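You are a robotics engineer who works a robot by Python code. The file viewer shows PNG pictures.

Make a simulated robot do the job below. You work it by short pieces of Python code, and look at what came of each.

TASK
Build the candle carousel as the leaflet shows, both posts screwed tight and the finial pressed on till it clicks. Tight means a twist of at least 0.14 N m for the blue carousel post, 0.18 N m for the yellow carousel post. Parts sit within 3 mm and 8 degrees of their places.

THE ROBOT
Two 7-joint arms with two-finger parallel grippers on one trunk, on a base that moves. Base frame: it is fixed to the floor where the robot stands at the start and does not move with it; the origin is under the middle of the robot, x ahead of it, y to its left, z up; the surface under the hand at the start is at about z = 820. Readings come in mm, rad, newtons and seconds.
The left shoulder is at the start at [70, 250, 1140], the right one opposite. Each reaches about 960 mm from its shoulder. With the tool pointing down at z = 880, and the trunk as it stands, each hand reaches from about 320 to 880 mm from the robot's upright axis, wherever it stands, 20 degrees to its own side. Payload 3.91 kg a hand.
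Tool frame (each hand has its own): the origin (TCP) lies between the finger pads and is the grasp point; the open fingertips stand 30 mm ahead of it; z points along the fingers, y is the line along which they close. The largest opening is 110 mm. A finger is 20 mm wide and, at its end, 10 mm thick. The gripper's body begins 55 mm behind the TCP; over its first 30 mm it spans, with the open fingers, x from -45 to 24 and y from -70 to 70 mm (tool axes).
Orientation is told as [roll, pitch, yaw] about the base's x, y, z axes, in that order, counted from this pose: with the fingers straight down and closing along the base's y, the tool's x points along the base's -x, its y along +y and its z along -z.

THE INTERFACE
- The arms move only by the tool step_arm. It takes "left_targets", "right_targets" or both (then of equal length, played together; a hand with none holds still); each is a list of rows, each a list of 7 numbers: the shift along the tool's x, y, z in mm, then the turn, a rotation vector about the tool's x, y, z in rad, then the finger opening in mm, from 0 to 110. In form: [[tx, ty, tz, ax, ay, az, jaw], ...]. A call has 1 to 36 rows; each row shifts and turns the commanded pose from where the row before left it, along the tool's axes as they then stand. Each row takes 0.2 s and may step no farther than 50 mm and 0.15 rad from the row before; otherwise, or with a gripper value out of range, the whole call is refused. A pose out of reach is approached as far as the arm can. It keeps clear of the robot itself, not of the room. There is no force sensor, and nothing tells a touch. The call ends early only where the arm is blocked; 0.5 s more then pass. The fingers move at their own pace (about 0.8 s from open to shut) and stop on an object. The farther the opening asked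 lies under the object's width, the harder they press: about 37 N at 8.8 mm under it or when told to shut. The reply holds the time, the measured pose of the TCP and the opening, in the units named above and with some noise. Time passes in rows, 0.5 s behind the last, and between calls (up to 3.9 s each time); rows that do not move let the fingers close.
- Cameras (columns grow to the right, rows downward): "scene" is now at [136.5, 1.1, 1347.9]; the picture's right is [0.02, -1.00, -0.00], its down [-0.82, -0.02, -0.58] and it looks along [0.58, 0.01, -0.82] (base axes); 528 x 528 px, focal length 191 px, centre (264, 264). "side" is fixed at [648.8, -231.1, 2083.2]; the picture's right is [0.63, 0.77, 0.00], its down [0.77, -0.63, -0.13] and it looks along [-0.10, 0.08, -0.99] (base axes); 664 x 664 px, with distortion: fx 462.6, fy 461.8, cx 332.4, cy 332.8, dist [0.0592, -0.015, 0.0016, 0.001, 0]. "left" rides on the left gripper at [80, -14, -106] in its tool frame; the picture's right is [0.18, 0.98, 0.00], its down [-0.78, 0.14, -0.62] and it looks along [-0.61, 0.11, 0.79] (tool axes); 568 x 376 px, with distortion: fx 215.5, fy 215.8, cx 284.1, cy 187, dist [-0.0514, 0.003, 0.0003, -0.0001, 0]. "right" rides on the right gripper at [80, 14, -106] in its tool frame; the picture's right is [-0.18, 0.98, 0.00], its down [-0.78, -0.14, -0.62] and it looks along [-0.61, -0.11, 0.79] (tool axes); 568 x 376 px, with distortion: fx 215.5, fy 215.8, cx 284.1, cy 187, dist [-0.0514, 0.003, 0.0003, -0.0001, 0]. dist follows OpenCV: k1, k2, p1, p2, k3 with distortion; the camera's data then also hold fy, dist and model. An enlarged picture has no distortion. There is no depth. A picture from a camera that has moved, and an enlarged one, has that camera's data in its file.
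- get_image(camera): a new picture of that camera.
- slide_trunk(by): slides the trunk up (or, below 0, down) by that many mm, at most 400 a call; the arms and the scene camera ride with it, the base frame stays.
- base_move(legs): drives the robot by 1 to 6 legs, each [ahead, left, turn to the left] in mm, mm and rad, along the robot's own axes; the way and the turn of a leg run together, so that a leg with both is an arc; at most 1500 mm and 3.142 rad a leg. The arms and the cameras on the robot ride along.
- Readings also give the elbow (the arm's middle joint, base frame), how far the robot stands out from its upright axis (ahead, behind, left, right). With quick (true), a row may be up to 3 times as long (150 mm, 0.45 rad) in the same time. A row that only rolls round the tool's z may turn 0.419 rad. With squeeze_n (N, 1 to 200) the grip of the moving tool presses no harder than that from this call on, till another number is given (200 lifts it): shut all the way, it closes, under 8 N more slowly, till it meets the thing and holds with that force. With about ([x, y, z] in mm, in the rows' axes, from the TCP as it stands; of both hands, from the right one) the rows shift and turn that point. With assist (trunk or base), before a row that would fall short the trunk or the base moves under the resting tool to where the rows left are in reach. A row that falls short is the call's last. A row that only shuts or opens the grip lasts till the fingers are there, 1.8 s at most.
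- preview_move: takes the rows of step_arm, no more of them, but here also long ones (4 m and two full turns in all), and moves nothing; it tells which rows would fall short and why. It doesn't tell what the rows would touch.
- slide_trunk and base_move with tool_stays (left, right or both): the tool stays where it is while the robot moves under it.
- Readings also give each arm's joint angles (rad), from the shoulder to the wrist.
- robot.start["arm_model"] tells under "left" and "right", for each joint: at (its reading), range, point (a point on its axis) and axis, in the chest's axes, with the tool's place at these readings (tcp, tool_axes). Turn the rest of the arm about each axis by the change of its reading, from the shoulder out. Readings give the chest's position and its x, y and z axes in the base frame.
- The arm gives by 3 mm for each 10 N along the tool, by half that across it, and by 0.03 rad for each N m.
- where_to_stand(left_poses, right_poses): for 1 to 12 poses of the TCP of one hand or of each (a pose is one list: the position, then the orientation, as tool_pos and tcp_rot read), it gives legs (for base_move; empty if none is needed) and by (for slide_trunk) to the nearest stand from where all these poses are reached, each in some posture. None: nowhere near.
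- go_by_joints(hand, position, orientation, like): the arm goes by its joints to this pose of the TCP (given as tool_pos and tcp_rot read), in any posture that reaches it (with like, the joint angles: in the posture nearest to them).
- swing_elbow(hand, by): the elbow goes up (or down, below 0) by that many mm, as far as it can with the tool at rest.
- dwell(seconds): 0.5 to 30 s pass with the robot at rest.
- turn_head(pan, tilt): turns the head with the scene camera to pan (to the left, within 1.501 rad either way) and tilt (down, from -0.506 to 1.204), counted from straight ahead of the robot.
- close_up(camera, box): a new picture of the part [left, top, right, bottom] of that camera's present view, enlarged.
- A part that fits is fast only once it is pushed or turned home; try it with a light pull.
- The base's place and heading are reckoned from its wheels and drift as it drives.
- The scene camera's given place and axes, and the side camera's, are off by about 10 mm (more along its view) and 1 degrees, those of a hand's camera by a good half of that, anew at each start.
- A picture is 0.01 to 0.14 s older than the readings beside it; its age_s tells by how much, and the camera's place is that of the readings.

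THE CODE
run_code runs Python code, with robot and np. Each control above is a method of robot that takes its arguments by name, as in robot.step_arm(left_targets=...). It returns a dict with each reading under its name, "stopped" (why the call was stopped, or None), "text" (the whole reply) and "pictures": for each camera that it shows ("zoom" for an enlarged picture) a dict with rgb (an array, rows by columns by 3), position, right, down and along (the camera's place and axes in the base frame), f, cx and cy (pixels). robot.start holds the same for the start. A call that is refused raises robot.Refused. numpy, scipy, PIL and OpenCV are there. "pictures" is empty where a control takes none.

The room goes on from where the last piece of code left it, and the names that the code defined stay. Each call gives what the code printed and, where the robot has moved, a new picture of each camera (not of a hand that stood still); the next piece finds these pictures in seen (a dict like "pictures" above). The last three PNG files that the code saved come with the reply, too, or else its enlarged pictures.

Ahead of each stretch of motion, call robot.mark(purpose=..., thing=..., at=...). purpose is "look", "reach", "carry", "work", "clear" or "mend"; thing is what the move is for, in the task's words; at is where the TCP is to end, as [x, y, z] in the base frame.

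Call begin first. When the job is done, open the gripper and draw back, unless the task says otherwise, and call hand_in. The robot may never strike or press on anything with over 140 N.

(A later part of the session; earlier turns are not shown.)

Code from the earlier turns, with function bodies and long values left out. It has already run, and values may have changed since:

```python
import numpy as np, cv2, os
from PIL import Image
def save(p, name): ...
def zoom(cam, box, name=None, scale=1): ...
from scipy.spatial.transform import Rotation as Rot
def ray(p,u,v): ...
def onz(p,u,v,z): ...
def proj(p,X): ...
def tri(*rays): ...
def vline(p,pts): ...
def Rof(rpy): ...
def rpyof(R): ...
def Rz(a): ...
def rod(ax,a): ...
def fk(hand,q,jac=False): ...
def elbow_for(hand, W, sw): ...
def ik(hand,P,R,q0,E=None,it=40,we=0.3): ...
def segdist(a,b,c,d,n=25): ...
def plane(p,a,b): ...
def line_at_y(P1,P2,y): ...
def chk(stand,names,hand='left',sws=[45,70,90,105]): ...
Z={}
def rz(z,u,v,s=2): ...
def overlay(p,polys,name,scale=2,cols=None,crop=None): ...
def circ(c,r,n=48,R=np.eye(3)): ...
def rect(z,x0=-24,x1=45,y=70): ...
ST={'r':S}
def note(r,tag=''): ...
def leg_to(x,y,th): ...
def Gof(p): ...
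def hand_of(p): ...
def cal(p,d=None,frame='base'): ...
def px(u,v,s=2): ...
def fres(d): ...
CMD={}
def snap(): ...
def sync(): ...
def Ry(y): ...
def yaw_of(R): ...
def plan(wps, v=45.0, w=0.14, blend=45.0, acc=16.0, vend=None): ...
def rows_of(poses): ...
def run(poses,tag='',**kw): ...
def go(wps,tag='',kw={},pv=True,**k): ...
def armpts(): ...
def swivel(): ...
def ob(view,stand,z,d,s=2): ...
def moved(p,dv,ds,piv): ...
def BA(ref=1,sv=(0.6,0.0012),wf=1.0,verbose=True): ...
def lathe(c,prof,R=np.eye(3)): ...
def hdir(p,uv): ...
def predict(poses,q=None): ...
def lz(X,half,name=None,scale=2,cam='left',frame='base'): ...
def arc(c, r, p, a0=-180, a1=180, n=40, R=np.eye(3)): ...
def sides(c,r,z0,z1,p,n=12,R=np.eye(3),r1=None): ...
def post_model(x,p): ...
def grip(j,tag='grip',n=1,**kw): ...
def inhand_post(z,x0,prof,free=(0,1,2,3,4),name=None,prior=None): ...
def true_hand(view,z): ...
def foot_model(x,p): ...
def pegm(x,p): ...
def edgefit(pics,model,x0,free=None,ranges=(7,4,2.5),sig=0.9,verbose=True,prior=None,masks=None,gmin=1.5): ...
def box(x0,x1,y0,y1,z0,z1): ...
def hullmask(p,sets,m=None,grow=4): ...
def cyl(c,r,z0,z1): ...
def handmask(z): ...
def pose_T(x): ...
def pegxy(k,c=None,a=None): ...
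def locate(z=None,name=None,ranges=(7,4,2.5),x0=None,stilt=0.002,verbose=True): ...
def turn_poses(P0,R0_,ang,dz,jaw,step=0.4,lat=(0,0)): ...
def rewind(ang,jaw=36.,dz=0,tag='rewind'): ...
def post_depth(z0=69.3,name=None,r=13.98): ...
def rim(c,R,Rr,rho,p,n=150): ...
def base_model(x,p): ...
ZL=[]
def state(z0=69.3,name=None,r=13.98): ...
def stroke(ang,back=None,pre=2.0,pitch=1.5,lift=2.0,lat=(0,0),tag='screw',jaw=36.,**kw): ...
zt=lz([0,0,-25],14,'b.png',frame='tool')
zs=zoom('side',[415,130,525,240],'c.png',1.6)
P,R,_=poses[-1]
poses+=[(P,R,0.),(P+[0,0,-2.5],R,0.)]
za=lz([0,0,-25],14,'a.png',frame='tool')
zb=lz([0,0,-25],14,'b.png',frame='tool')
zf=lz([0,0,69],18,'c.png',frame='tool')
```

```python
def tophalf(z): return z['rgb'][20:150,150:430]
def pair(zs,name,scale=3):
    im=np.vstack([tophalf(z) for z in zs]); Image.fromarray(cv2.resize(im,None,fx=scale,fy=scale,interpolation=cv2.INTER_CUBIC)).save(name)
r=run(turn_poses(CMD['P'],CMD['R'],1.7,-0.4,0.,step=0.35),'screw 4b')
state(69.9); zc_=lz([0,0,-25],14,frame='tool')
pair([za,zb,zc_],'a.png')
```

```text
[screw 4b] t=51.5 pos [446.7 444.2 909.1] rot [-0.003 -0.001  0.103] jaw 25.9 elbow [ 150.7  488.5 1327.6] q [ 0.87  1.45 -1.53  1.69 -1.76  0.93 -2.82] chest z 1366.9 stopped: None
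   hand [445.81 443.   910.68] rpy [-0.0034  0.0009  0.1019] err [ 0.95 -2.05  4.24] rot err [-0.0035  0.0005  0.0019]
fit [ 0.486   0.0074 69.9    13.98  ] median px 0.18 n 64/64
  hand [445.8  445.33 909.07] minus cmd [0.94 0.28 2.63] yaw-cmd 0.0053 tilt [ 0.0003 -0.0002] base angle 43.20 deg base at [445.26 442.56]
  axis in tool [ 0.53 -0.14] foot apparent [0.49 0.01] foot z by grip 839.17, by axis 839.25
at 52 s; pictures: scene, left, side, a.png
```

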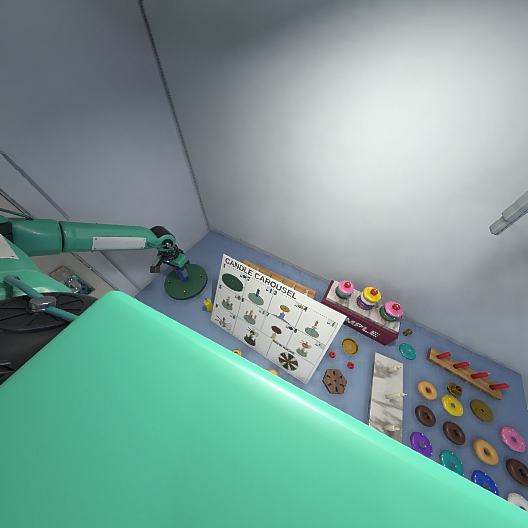

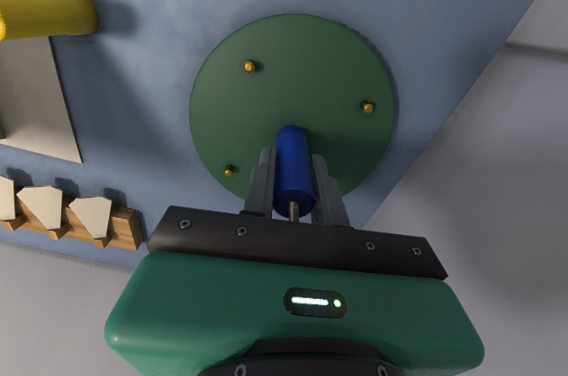

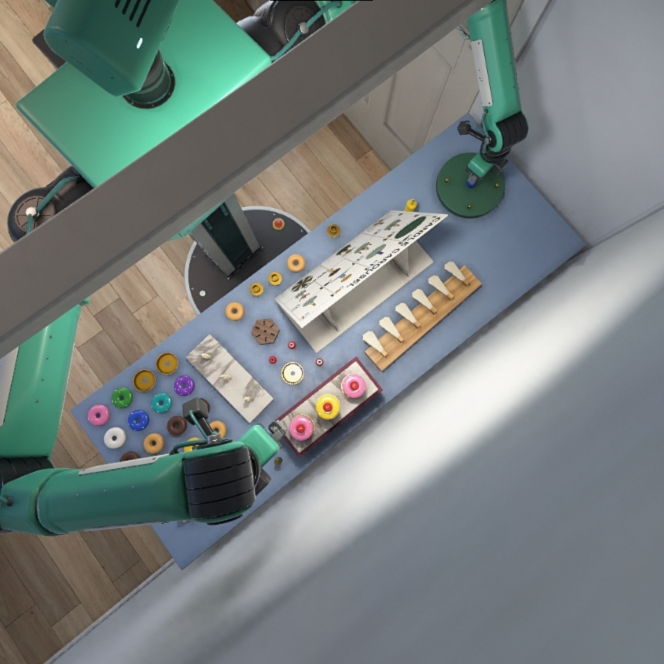

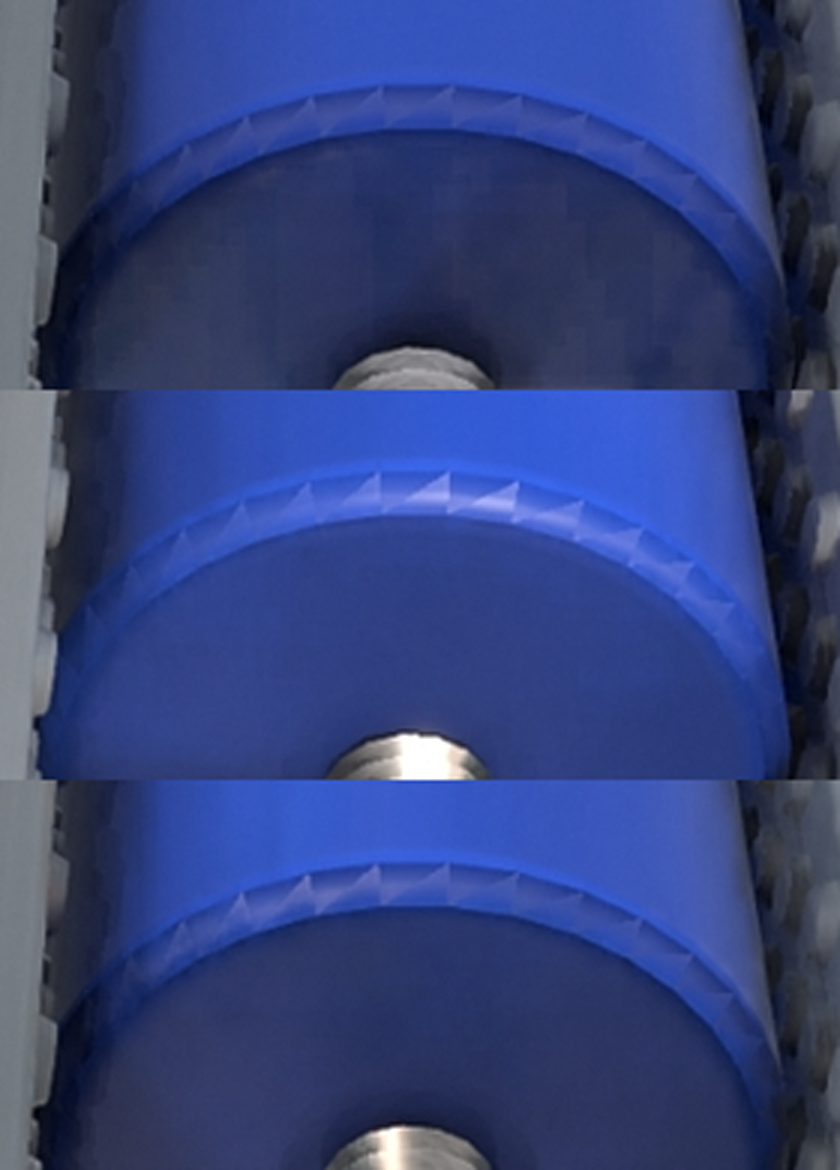

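```python
def regrip(back,lift=2.3,pre=2.5,lat=(0,0),jaw=36.,**kw):
    P,R=CMD['P'].copy(),CMD['R'].copy()
    poses=[(P,R,jaw)]+turn_poses(P,R,-back,lift,jaw,step=0.415,lat=lat); P,R,_=poses[-1]
    poses+=[(P,R,0.),(P+[0,0,-pre],R,0.)]
    return run(poses,'regrip',**kw)
r=regrip(5.7,lift=2.6,pre=2.8)
state(69.9); za=lz([0,0,-25],14,frame='tool')
r=run(turn_poses(CMD['P'],CMD['R'],2.7,-0.5,0.,step=0.3),'screw 5a')
state(69.9); zb=lz([0,0,-25],14,frame='tool'); pair([za,zb],'a.png')
```

```text
[regrip] t=56.4 pos [445.  444.5 909.9] rot [-0.002 -0.004 -0.482] jaw 26.1 elbow [ 149.1  486.  1322.4] q [ 0.81  1.45 -1.46  1.69 -1.76  0.94  2.88] chest z 1367.2 stopped: None
   hand [444.05 444.03 910.64] rpy [-0.0009 -0.0032 -0.4852] err [-0.81 -1.02  4.4 ] rot err [-0.0023 -0.0024 -0.002 ]
fit [-0.9325  0.0173 69.9    13.98  ] median px 0.24 n 64/64
  hand [444.49 445.56 908.76] minus cmd [-0.37  0.51  2.52] yaw-cmd 0.0025 tilt [-0.0006 -0.0024] base angle 43.14 deg base at [444.86 443.5 ]
  axis in tool [-0.74 -0.03] foot apparent [-0.93  0.02] foot z by grip 838.86, by axis 839.27
[screw 5a] t=58.9 pos [447.8 443.7 910. ] rot [0.001 0.004 3.103] jaw 26.1 elbow [ 147.9  488.7 1319.7] q [ 0.76  1.45 -1.41  1.69 -1.77  0.94  0.18] chest z 1367.1 stopped: None
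   hand [445.03 445.02 908.92] rpy [0.002  0.0038 3.1036] err [ 0.17 -0.03  3.18] rot err [-0.0021 -0.0038  0.0036]
fit [-1.1228 -0.0536 69.9    13.98  ] median px 0.23 n 63/64
  hand [445.85 444.87 908.23] minus cmd [ 0.99 -0.18  2.49] yaw-cmd 0.0045 tilt [-0.002  -0.0045] base angle 43.35 deg base at [444.43 445.29]
  axis in tool [-0.88 -0.38] foot apparent [-1.12 -0.05] foot z by grip 838.33, by axis 838.85
at 59 s; pictures: scene, left, side, a.png
```

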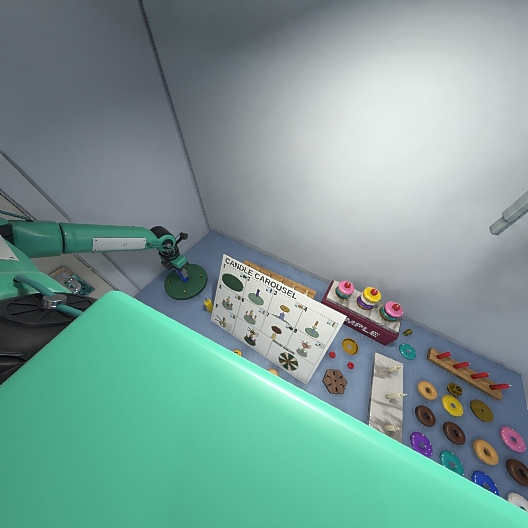

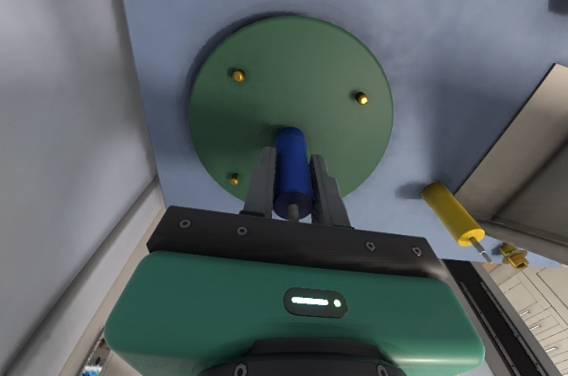

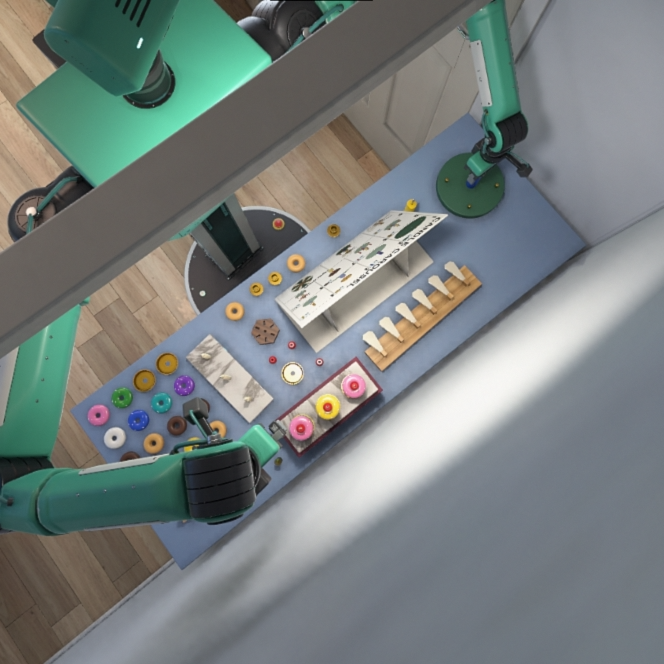

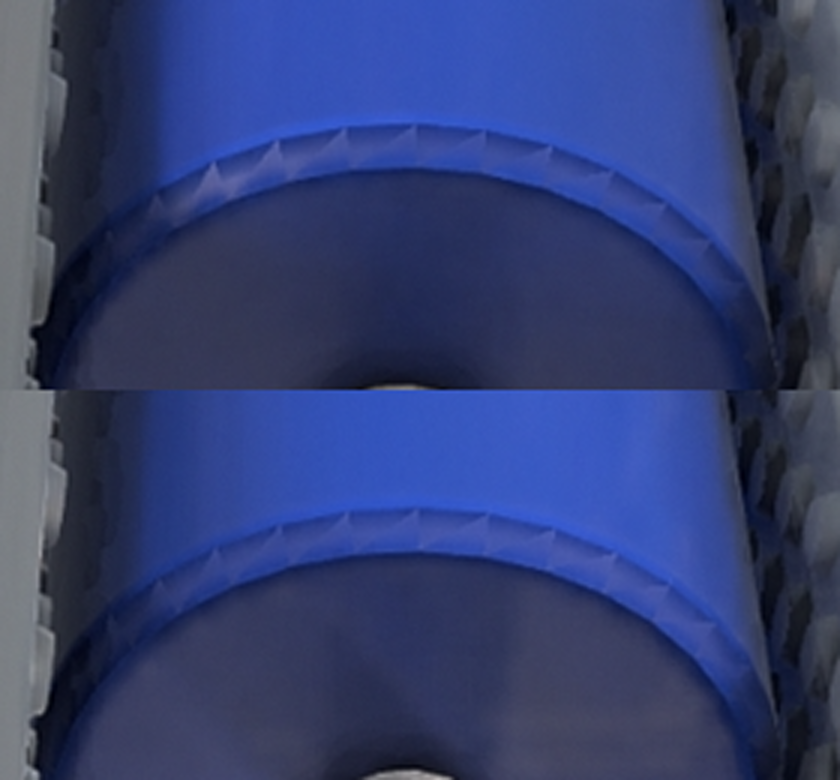

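```python
r=run(turn_poses(CMD['P'],CMD['R'],1.5,-0.3,0.,step=0.25),'screw 5b')
state(69.9); zc_=lz([0,0,-25],14,frame='tool'); pair([za,zb,zc_],'a.png')
```

```text
[screw 5b] t=60.5 pos [445.9 443.2 908.8] rot [-0.003  0.003  1.599] jaw 26.1 elbow [ 150.   487.6 1324. ] q [ 0.84  1.45 -1.5   1.69 -1.75  0.93 -1.33] chest z 1366.4 stopped: None
   hand [446.99 442.53 909.85] rpy [-0.0013  0.008   1.5992] err [ 2.14 -2.52  4.41] rot err [-0.0079 -0.0015 -0.0008]
fit [-1.2224  0.0522 69.9    13.98  ] median px 0.21 n 64/64
  hand [445.13 444.39 908.03] minus cmd [ 0.28 -0.67  2.59] yaw-cmd 0.0037 tilt [-0.0056 -0.0002] base angle 43.14 deg base at [447.26 443.13]
  axis in tool [-1.15 -0.19] foot apparent [-1.22  0.05] foot z by grip 838.13, by axis 838.27
at 60 s; pictures: scene, left, side, a.png
```

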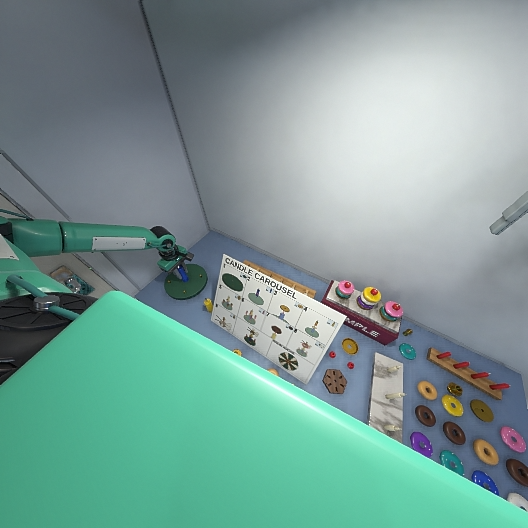

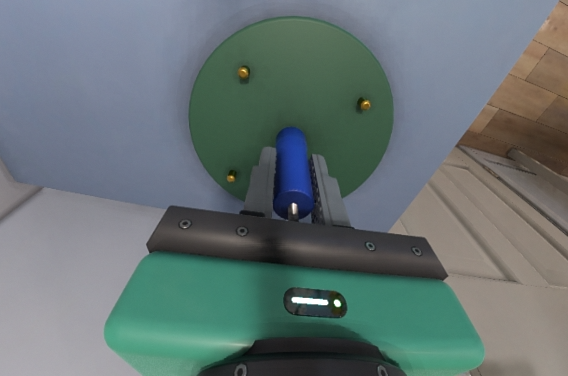

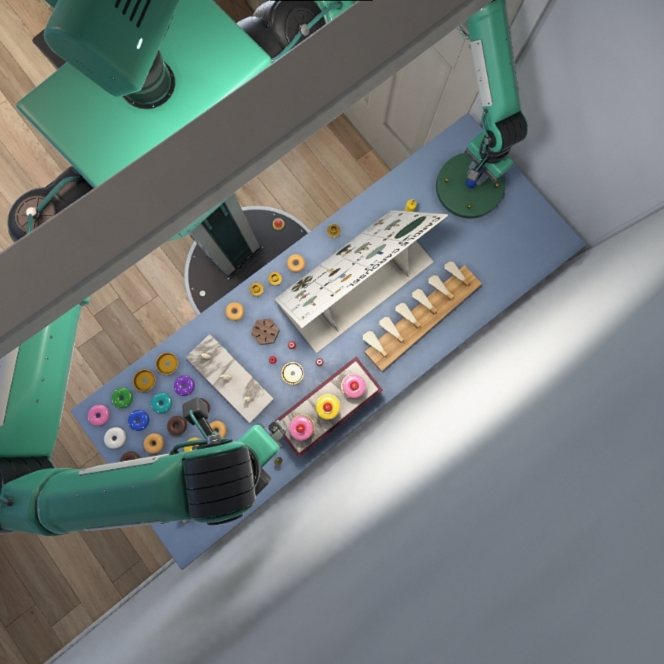

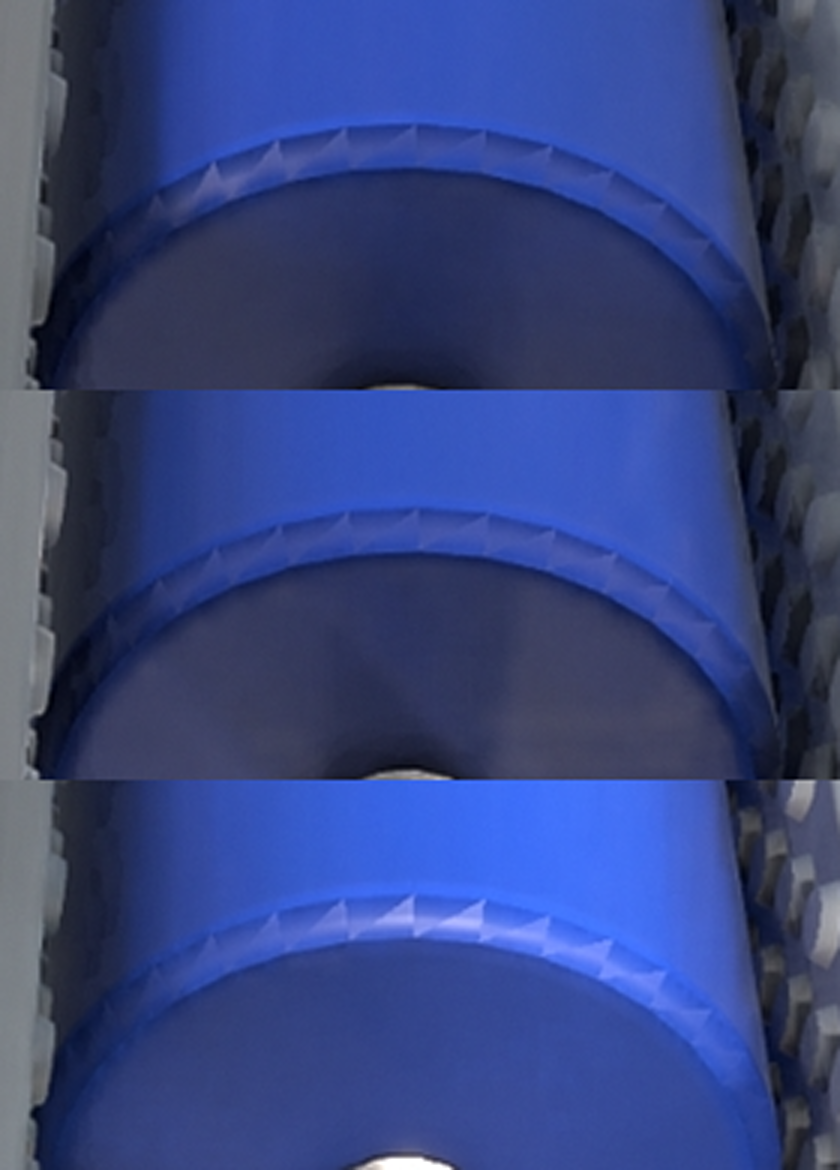

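```python
r=run(turn_poses(CMD['P'],CMD['R'],1.5,-0.3,0.,step=0.25),'screw 5c')
state(69.9); zd=lz([0,0,-25],14,frame='tool'); pair([zb,zc_,zd],'a.png')
```

```text
[screw 5c] t=62.0 pos [445.4 443.2 908.6] rot [0.    0.004 0.105] jaw 26.1 elbow [ 150.5  489.9 1320.3] q [ 0.81  1.45 -1.47  1.69 -1.76  0.94 -2.82] chest z 1366.1 stopped: None
   hand [444.91 443.94 909.98] rpy [-0.0007  0.0039  0.1043] err [ 0.05 -1.11  4.84] rot err [-0.0011  0.0038  0.0043]
fit [-1.118   0.0208 69.9    13.98  ] median px 0.23 n 64/64
  hand [444.58 445.08 907.79] minus cmd [-0.28  0.03  2.65] yaw-cmd 0.0071 tilt [0.0017 0.003 ] base angle 43.24 deg base at [445.58 443.81]
  axis in tool [-0.92 -0.15] foot apparent [-1.12  0.02] foot z by grip 837.89, by axis 838.31
at 62 s; pictures: scene, left, side, a.png
```

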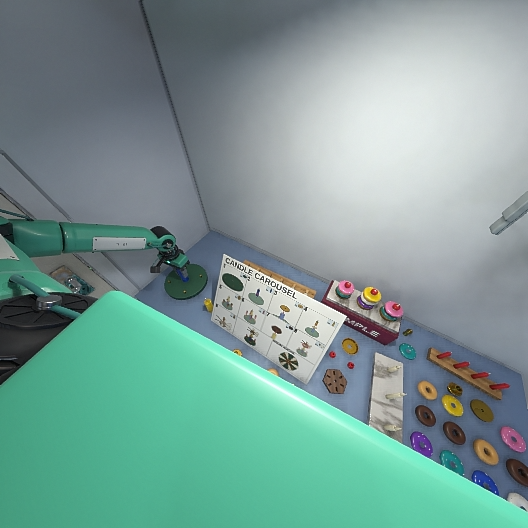

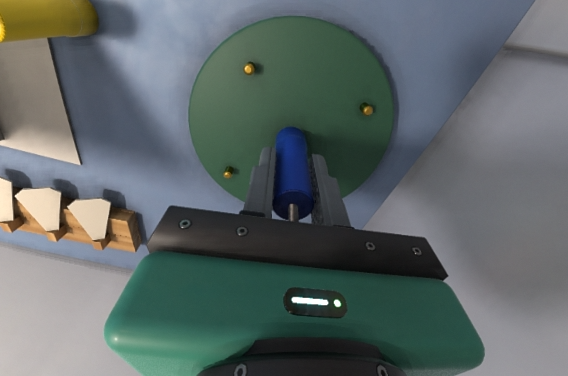

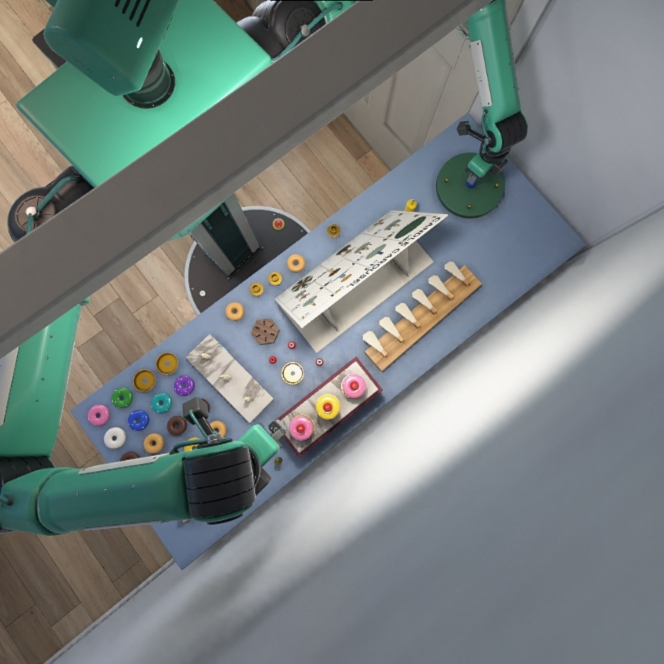

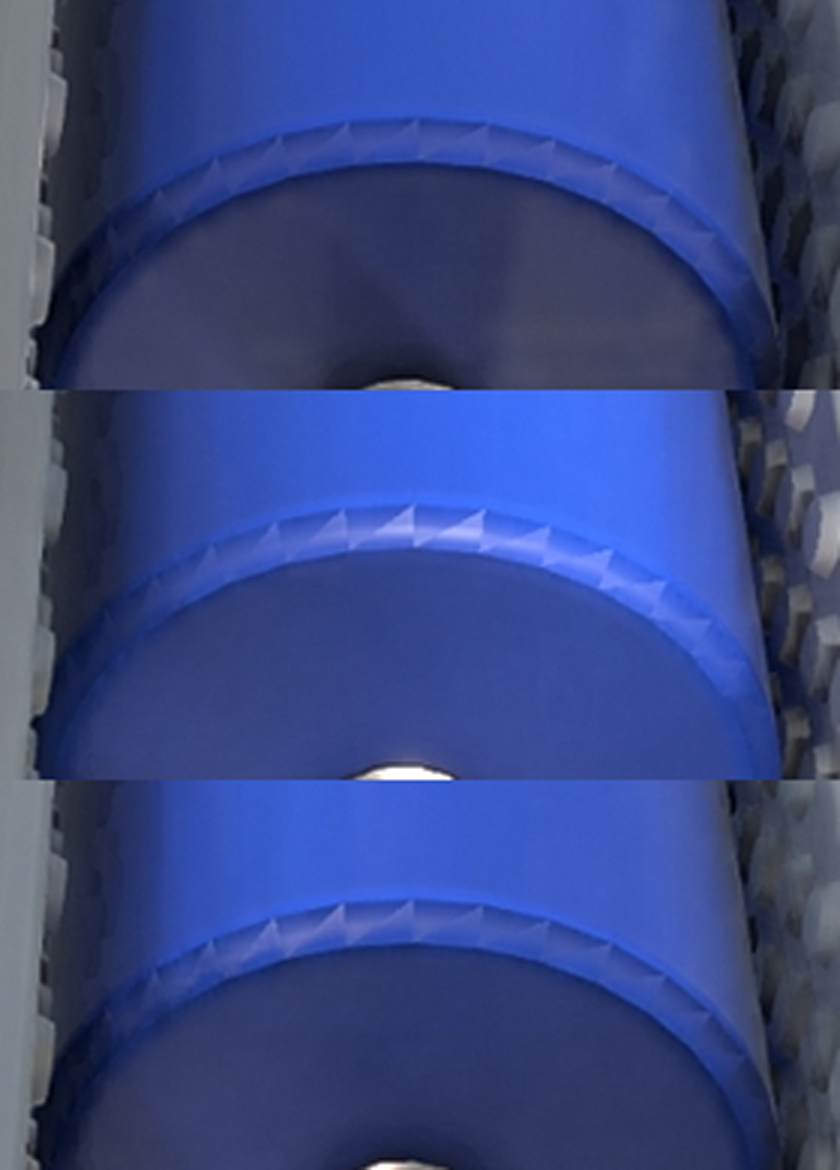

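```python
r=regrip(4.1,lift=2.6,pre=3.0)
state(69.9); za=lz([0,0,-25],14,frame='tool')
r=run(turn_poses(CMD['P'],CMD['R'],1.2,-0.2,0.,step=0.2),'screw 6a')
state(69.9); zb=lz([0,0,-25],14,frame='tool'); pair([za,zb],'a.png')
```

```text
[regrip] t=66.6 pos [446.9 443.6 908.3] rot [ 0.001 -0.001 -2.083] jaw 26.0 elbow [ 150.5  489.9 1320.3] q [ 0.83  1.45 -1.48  1.69 -1.76  0.94  1.28] chest z 1364.9 stopped: None
   hand [445.94 443.03 908.79] rpy [-0.0011 -0.0013 -2.0828] err [ 1.09 -2.02  4.05] rot err [-0.0006  0.0016  0.0004]
fit [ 0.7368  0.084  69.9    13.98  ] median px 0.25 n 64/64
  hand [445.11 444.08 907.56] minus cmd [ 0.25 -0.97  2.82] yaw-cmd 0.0014 tilt [-0.0012  0.002 ] base angle 43.35 deg base at [446.16 444.14]
  axis in tool [ 1.17 -0.28] foot apparent [0.74 0.08] foot z by grip 837.66, by axis 838.59
[screw 6a] t=68.4 pos [446.5 444.3 906.6] rot [-0.001  0.     3.006] jaw 26.0 elbow [ 150.1  488.6 1319.5] q [ 0.81  1.45 -1.46  1.69 -1.76  0.94  0.08] chest z 1365.2 stopped: None
   hand [444.6  445.18 908.95] rpy [0.0013 0.0008 3.0036] err [-0.25  0.13  4.41] rot err [-0.0014 -0.0006  0.0036]
fit [-0.0586  0.1252 69.9    13.98  ] median px 0.44 n 64/64
  hand [444.38 445.09 906.27] minus cmd [-0.48  0.04  1.73] yaw-cmd 0.0057 tilt [-0.002  -0.0018] base angle 43.28 deg base at [445.44 445.28]
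  axis in tool [ 0.75 -0.3 ] foot apparent [-0.06  0.13] foot z by grip 836.37, by axis 838.11
at 68 s; pictures: scene, left, side, a.png
```

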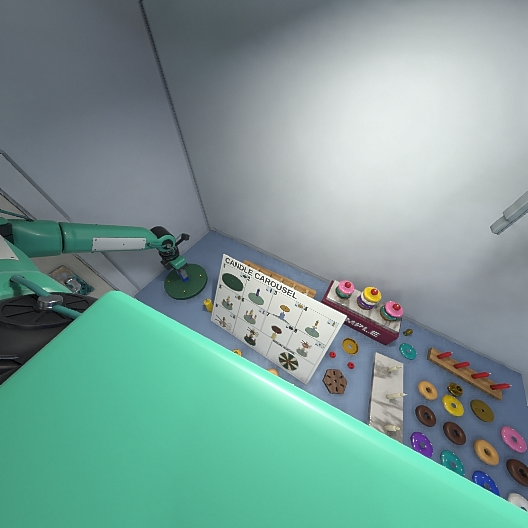

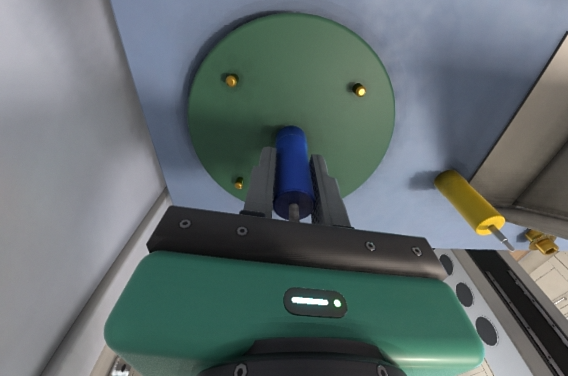

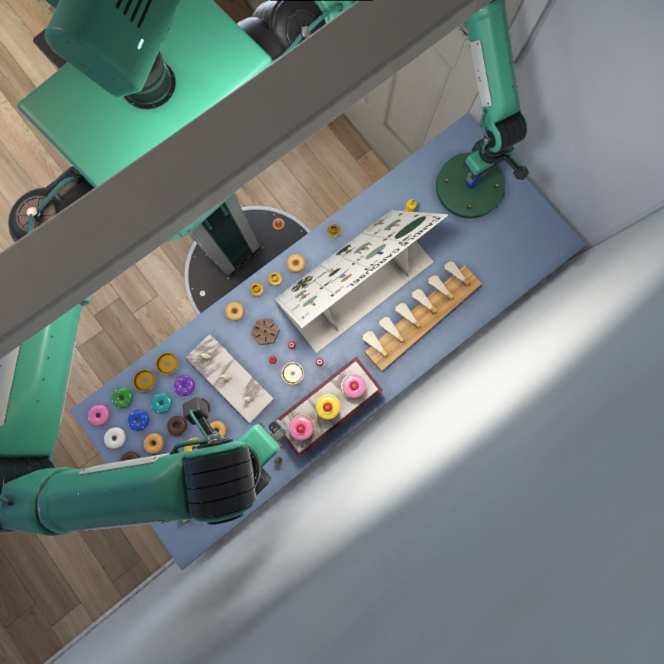

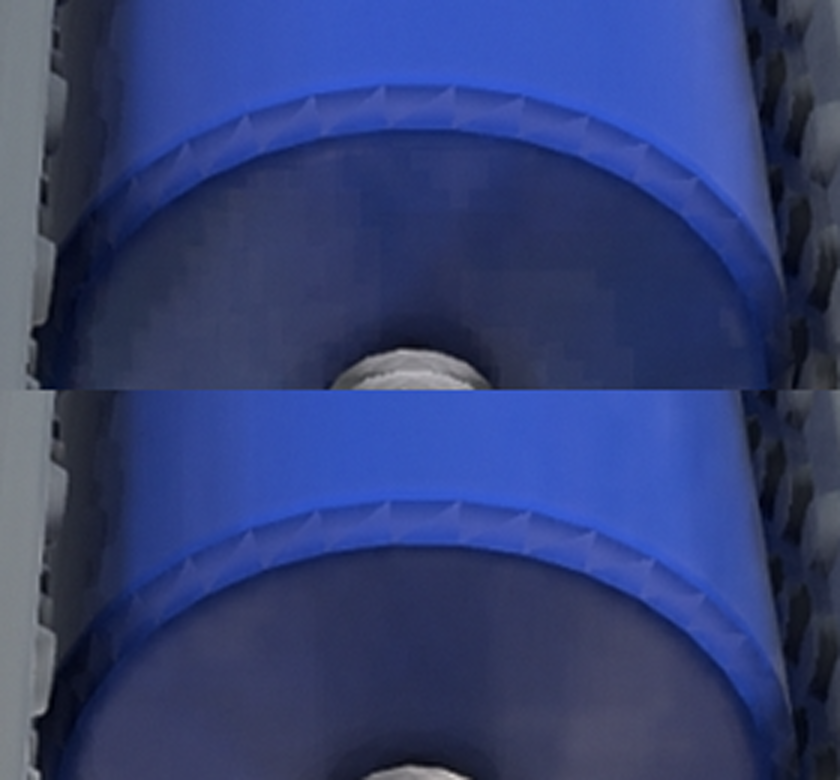

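```python
P,R=CMD['P'].copy(),CMD['R'].copy()
r=run([(P+[0,0,-1.5],R,0.)]+turn_poses(P+[0,0,-1.5],R,0.436,0,0.,step=0.11),'tighten',squeeze_n=28)
state(68.2); zc_=lz([0,0,-25],14,frame='tool'); pair([za,zb,zc_],'a.png')
```

```text
[tighten] t=69.7 pos [446.3 443.9 907.5] rot [-0.002  0.001  2.571] jaw 25.8 elbow [ 151.5  488.2 1320.8] q [ 0.8   1.45 -1.45  1.69 -1.77  0.94 -0.35] chest z 1365.2 stopped: None
   hand [446.38 444.68 906.31] rpy [ 0.0005 -0.      2.5711] err [ 1.52 -0.37  3.27] rot err [-0.0004  0.0003  0.0071]
fit [-0.4393  0.046  68.2    13.98  ] median px 0.27 n 64/64
  hand [445.11 444.72 905.57] minus cmd [ 0.25 -0.33  2.53] yaw-cmd 0.0120 tilt [ 0.0017 -0.0005] base angle 43.12 deg base at [446.52 444.97]
  axis in tool [-0.03 -0.36] foot apparent [-0.44  0.05] foot z by grip 837.37, by axis 838.22
at 70 s; pictures: scene, left, side, a.png
```

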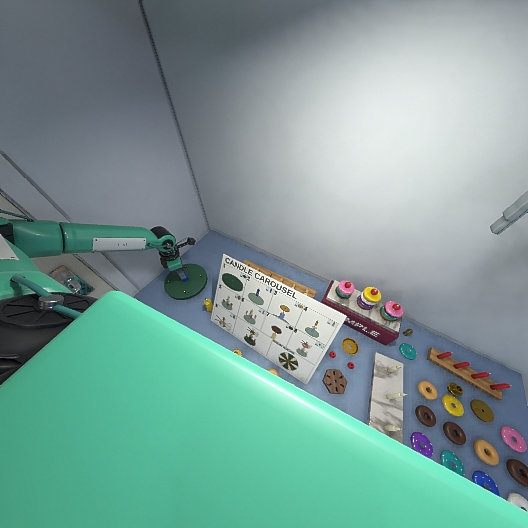

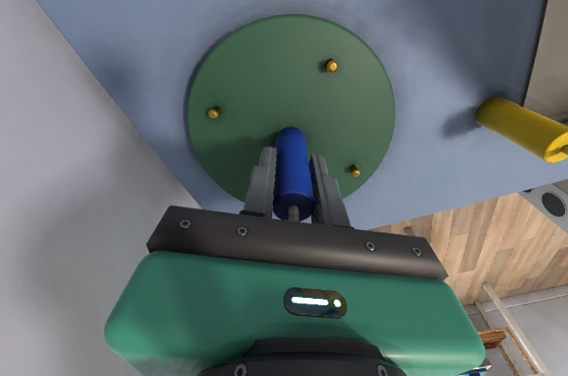

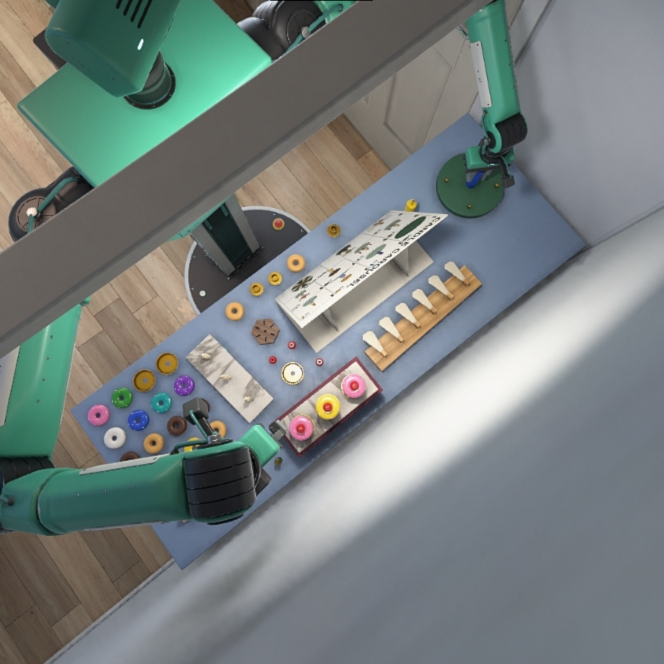

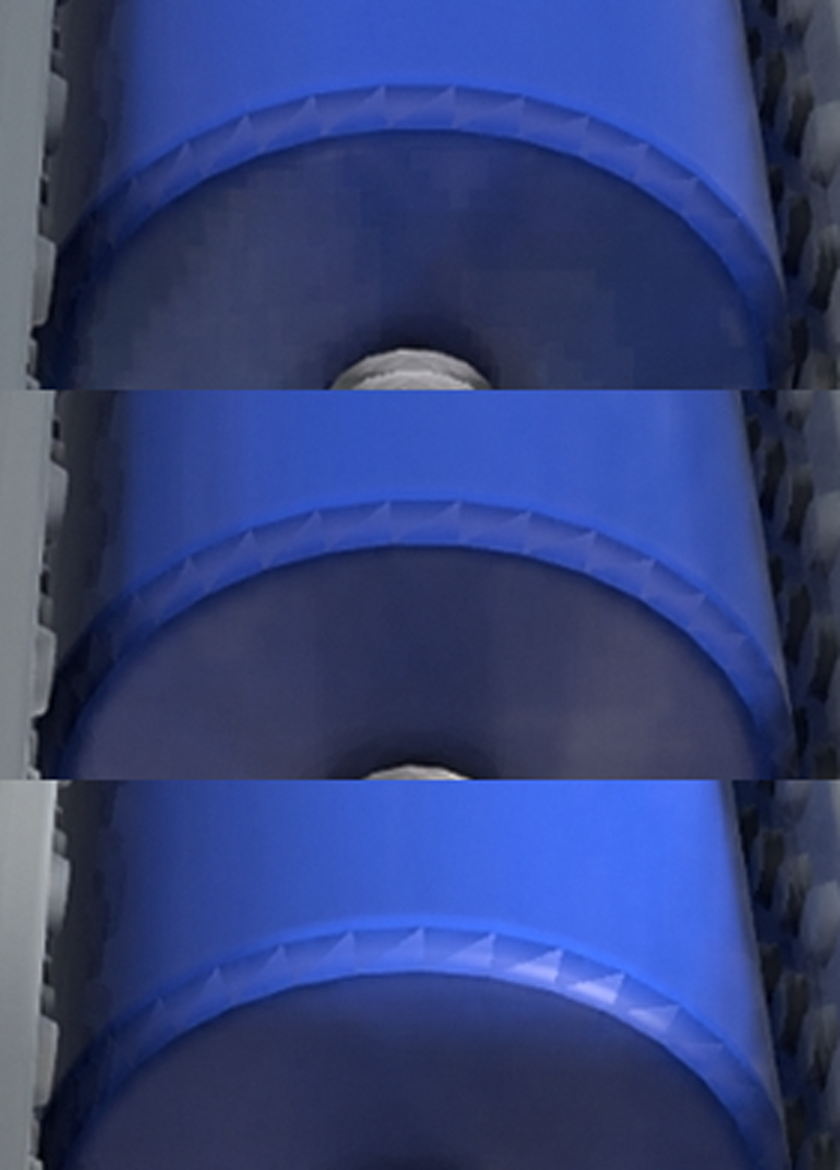

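```python
robot.mark(purpose="clear", thing="blue carousel post", at=[445,445,1030])
r=grip(50,'release',squeeze_n=200)
state(68.2)
zz=lz([0,0,10],55,'a.png',frame='tool')
```

```text
[release] t=70.2 pos [445.4 444.1 905.8] rot [0.001 0.    2.564] jaw 50.0 elbow [ 152.9  485.9 1320.6] q [ 0.79  1.45 -1.45  1.69 -1.77  0.94 -0.36] chest z 1364.3 stopped: None
   hand [445.37 445.61 905.13] rpy [ 0.0003 -0.0004  2.5645] err [0.51 0.56 2.1 ] rot err [-0.      0.0005  0.0005]
fit [-0.7298 -0.0528 68.2    13.98  ] median px 0.52 n 64/64
  hand [444.38 444.9  902.9 ] minus cmd [-0.47 -0.15 -0.14] yaw-cmd 0.0012 tilt [-0.0001 -0.0004] base angle 43.36 deg base at [446.22 445.86]
  axis in tool [ 0.61 -0.7 ] foot apparent [-0.73 -0.05] foot z by grip 834.70, by axis 837.51
at 70 s; pictures: scene, left, side, a.png
```

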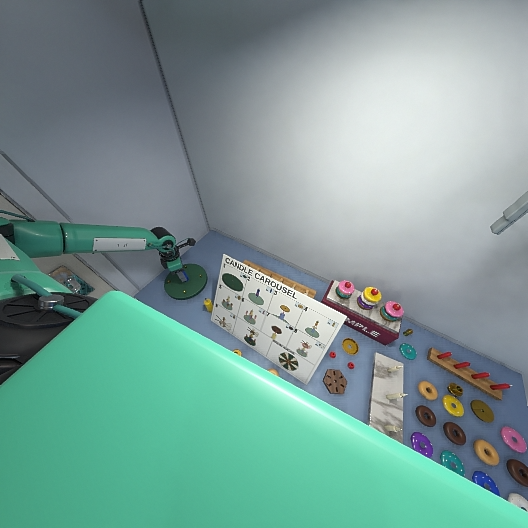

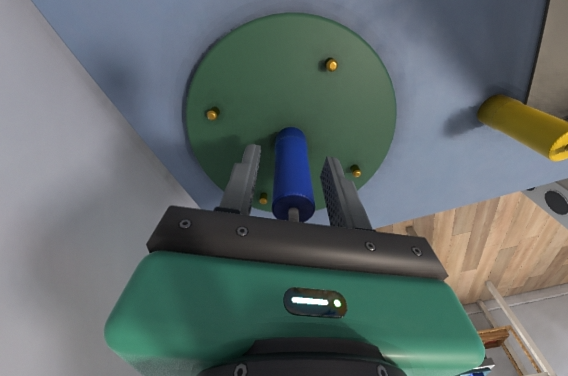

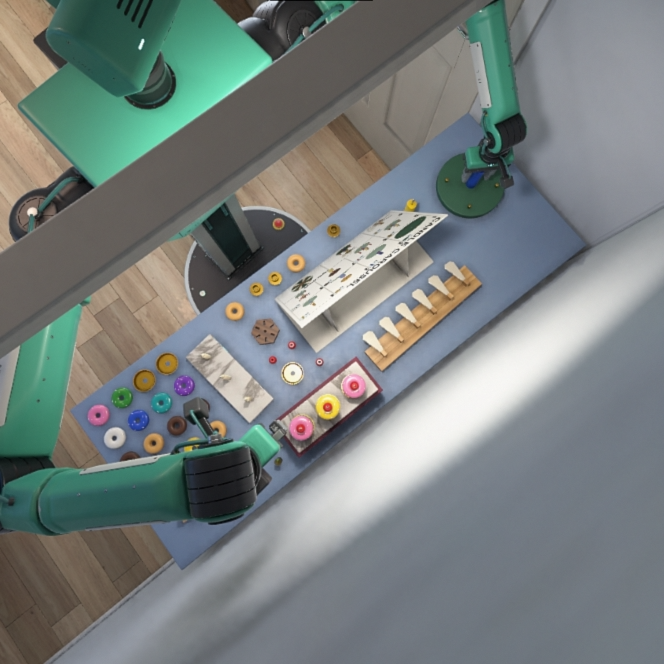

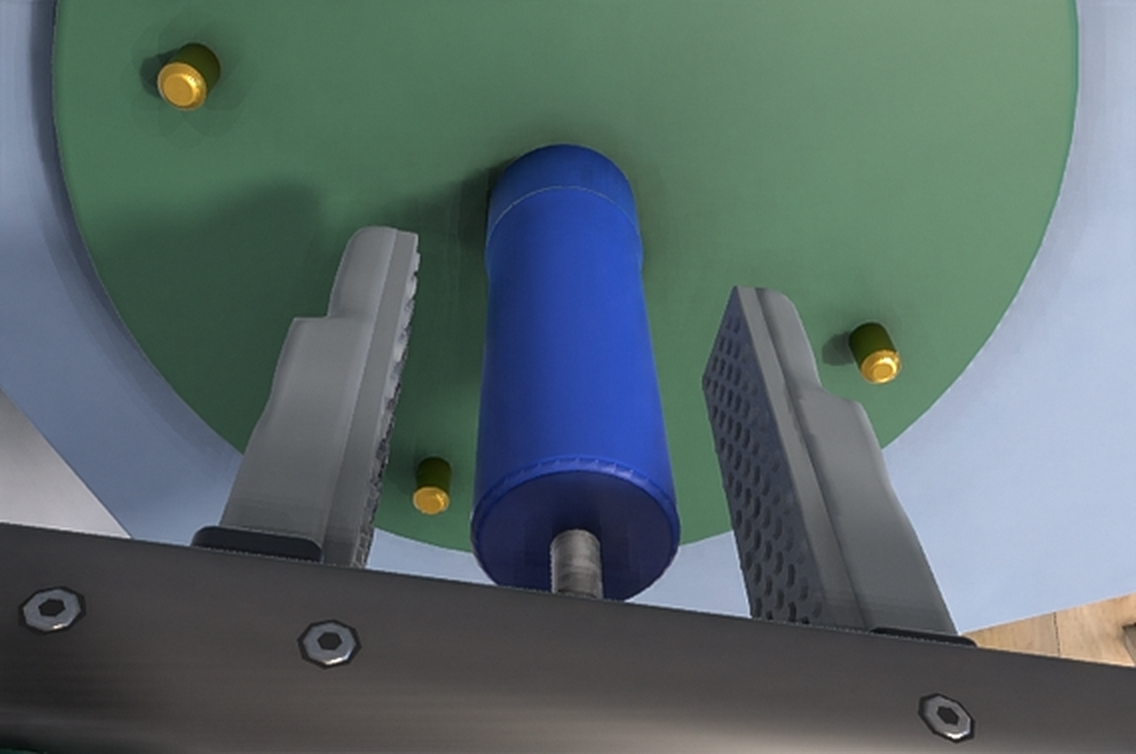

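```python
HELD=[]
def base_to(x,y,th,tag='base'):
    r0=ST['r']['robot x, y, heading']
    r=note(robot.base_move(legs=[leg_to(x,y,th)]),tag); r1=r['robot x, y, heading']; print('   robot',r1)
    if r['stopped']: print(r['text'])
    Rm=Rz(r1[2]-r0[2]); Pp=np.array([r1[0],r1[1],0])+Rm@(CMD['P']-[r0[0],r0[1],0]); Rp=Rm@CMD['R']
    snap(); print('   cmd carried',Pp,'%.4f'%yaw_of(Rp),'measured',ST['P'],np.array2string(rpyof(ST['R']),precision=4))
    # keep height and uprightness of the command; take x, y and yaw from the reading
    dy=Rot.from_matrix(ST['R']@Rp.T).as_rotvec()[2]
    CMD['P']=np.r_[ST['P'][:2],Pp[2]]; CMD['R']=Rz(dy)@Rp
    return r
robot.mark(purpose="reach", thing="disc", at=[555,-679,851])
wps=[([445,445,1030],None,60),([510,380,1190],2.45,72),([630,30,1185],2.25,76)]
predict(plan(wps))
r=go(wps,'to disc')
r=base_to(60,-350,np.radians(-30))
print(swivel())
```

```text
predict: end q [ 1.31  0.62 -1.2   1.82 -1.73  1.83  0.18] err 0.0 elbow [ 439.9   334.88 1284.15] leaflet clearance end 214 min 214 q7 range -0.37 0.18
[to disc] t=75.1 pos [ 629.3   30.4 1187. ] rot [ 0.005 -0.002  2.254] jaw 76.0 elbow [ 437.4  344.1 1312.8] q [ 1.38  0.65 -1.3   1.84 -1.67  1.76  0.2 ] chest z 1368.4 stopped: None
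   hand [ 628.37   32.51 1187.56] rpy [ 0.0041 -0.0013  2.2512] err [-1.63  2.51  2.56] rot err [-0.0016  0.004   0.0012]
[base] t=77.6 pos [ 623.  -492.4 1187. ] rot [ 0.002 -0.005  1.664] jaw 76.0 elbow [ 638.6 -126.6 1312.1] q [ 1.38  0.65 -1.3   1.84 -1.67  1.76  0.2 ] chest z 1368.0 stopped: None
   robot [60.8, -346.8, -0.515]
   cmd carried [ 625.47 -489.84 1185.  ] 1.6580 measured [ 621.25 -492.27 1188.14] [ 0.0038 -0.0023  1.6607]
(np.float64(102.12705929694091), np.float64(235.0776728276728))
at 78 s; pictures: scene, right, left, side
```

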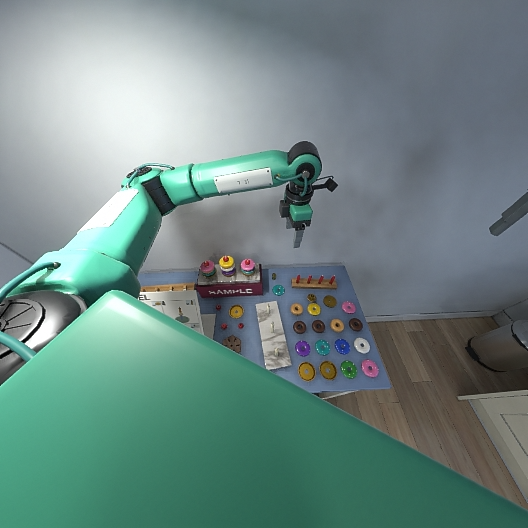

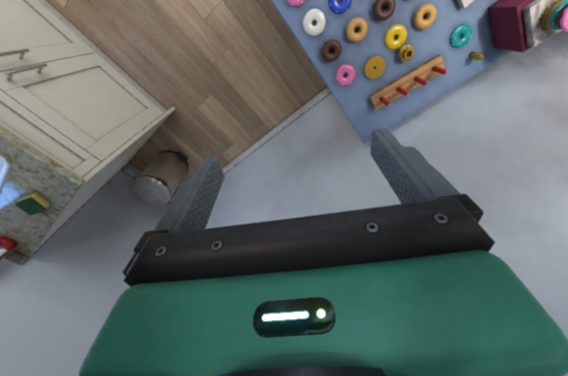

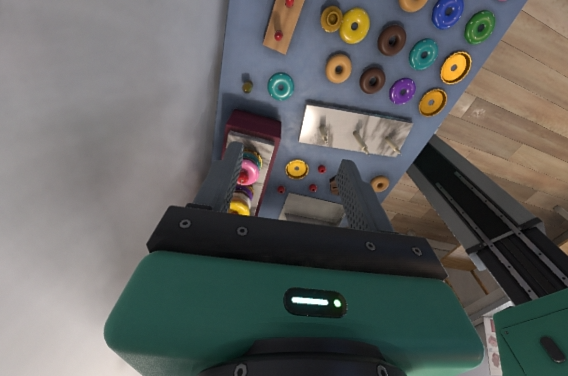

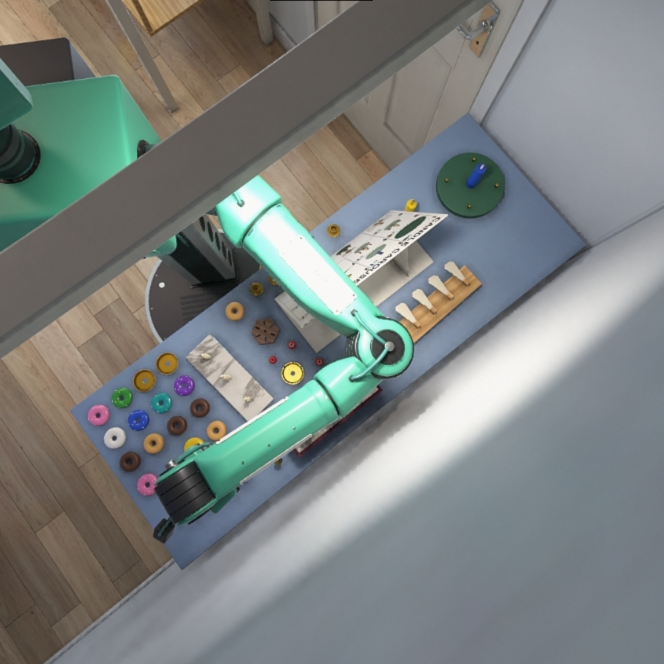

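```python
Z['f1_a']=zoom('left',[225,0,375,110],'a.png',2)
Z['f1_fin']=zoom('left',[215,65,305,125],'b.png',2)
Z['f1_side']=zoom('side',[415,130,525,240]); 
wps=[([575,-640,1080],1.6,None),([556,-678,965],1.57,None)]
predict(plan(wps)); predict(plan(wps+[([556,-678,851],1.57,None)]))
r=go(wps,'hover disc')
print(swivel())
Z['f2_a']=lz([555,-670,825],110,'c.png')
```

```text
predict: end q [ 1.15  0.14 -1.53  1.3  -1.97  1.45  0.12] err 0.0 elbow [ 580.38 -311.92 1207.94] leaflet clearance end 167 min 167 q7 range 0.12 0.21
predict: end q [ 1.02  0.07 -1.59  1.07 -2.04  1.27  0.02] err 0.0 elbow [ 544.93 -326.84 1159.21] leaflet clearance end 140 min 140 q7 range 0.02 0.21
[hover disc] t=80.3 pos [ 557.  -678.6  965.7] rot [ 0.008 -0.004  1.569] jaw 76.0 elbow [ 583.7 -309.7 1203.5] q [ 1.17  0.15 -1.52  1.33 -1.94  1.46  0.13] chest z 1358.1 stopped: None
   hand [ 555.4  -676.92  965.62] rpy [ 0.0092 -0.0024  1.5687] err [-0.6   1.08  0.62] rot err [ 0.0024  0.0092 -0.0013]
(np.float64(103.08032783325973), np.float64(163.55643894147988))
at 80 s; pictures: scene, left, side, a.png, b.png, c.png
```

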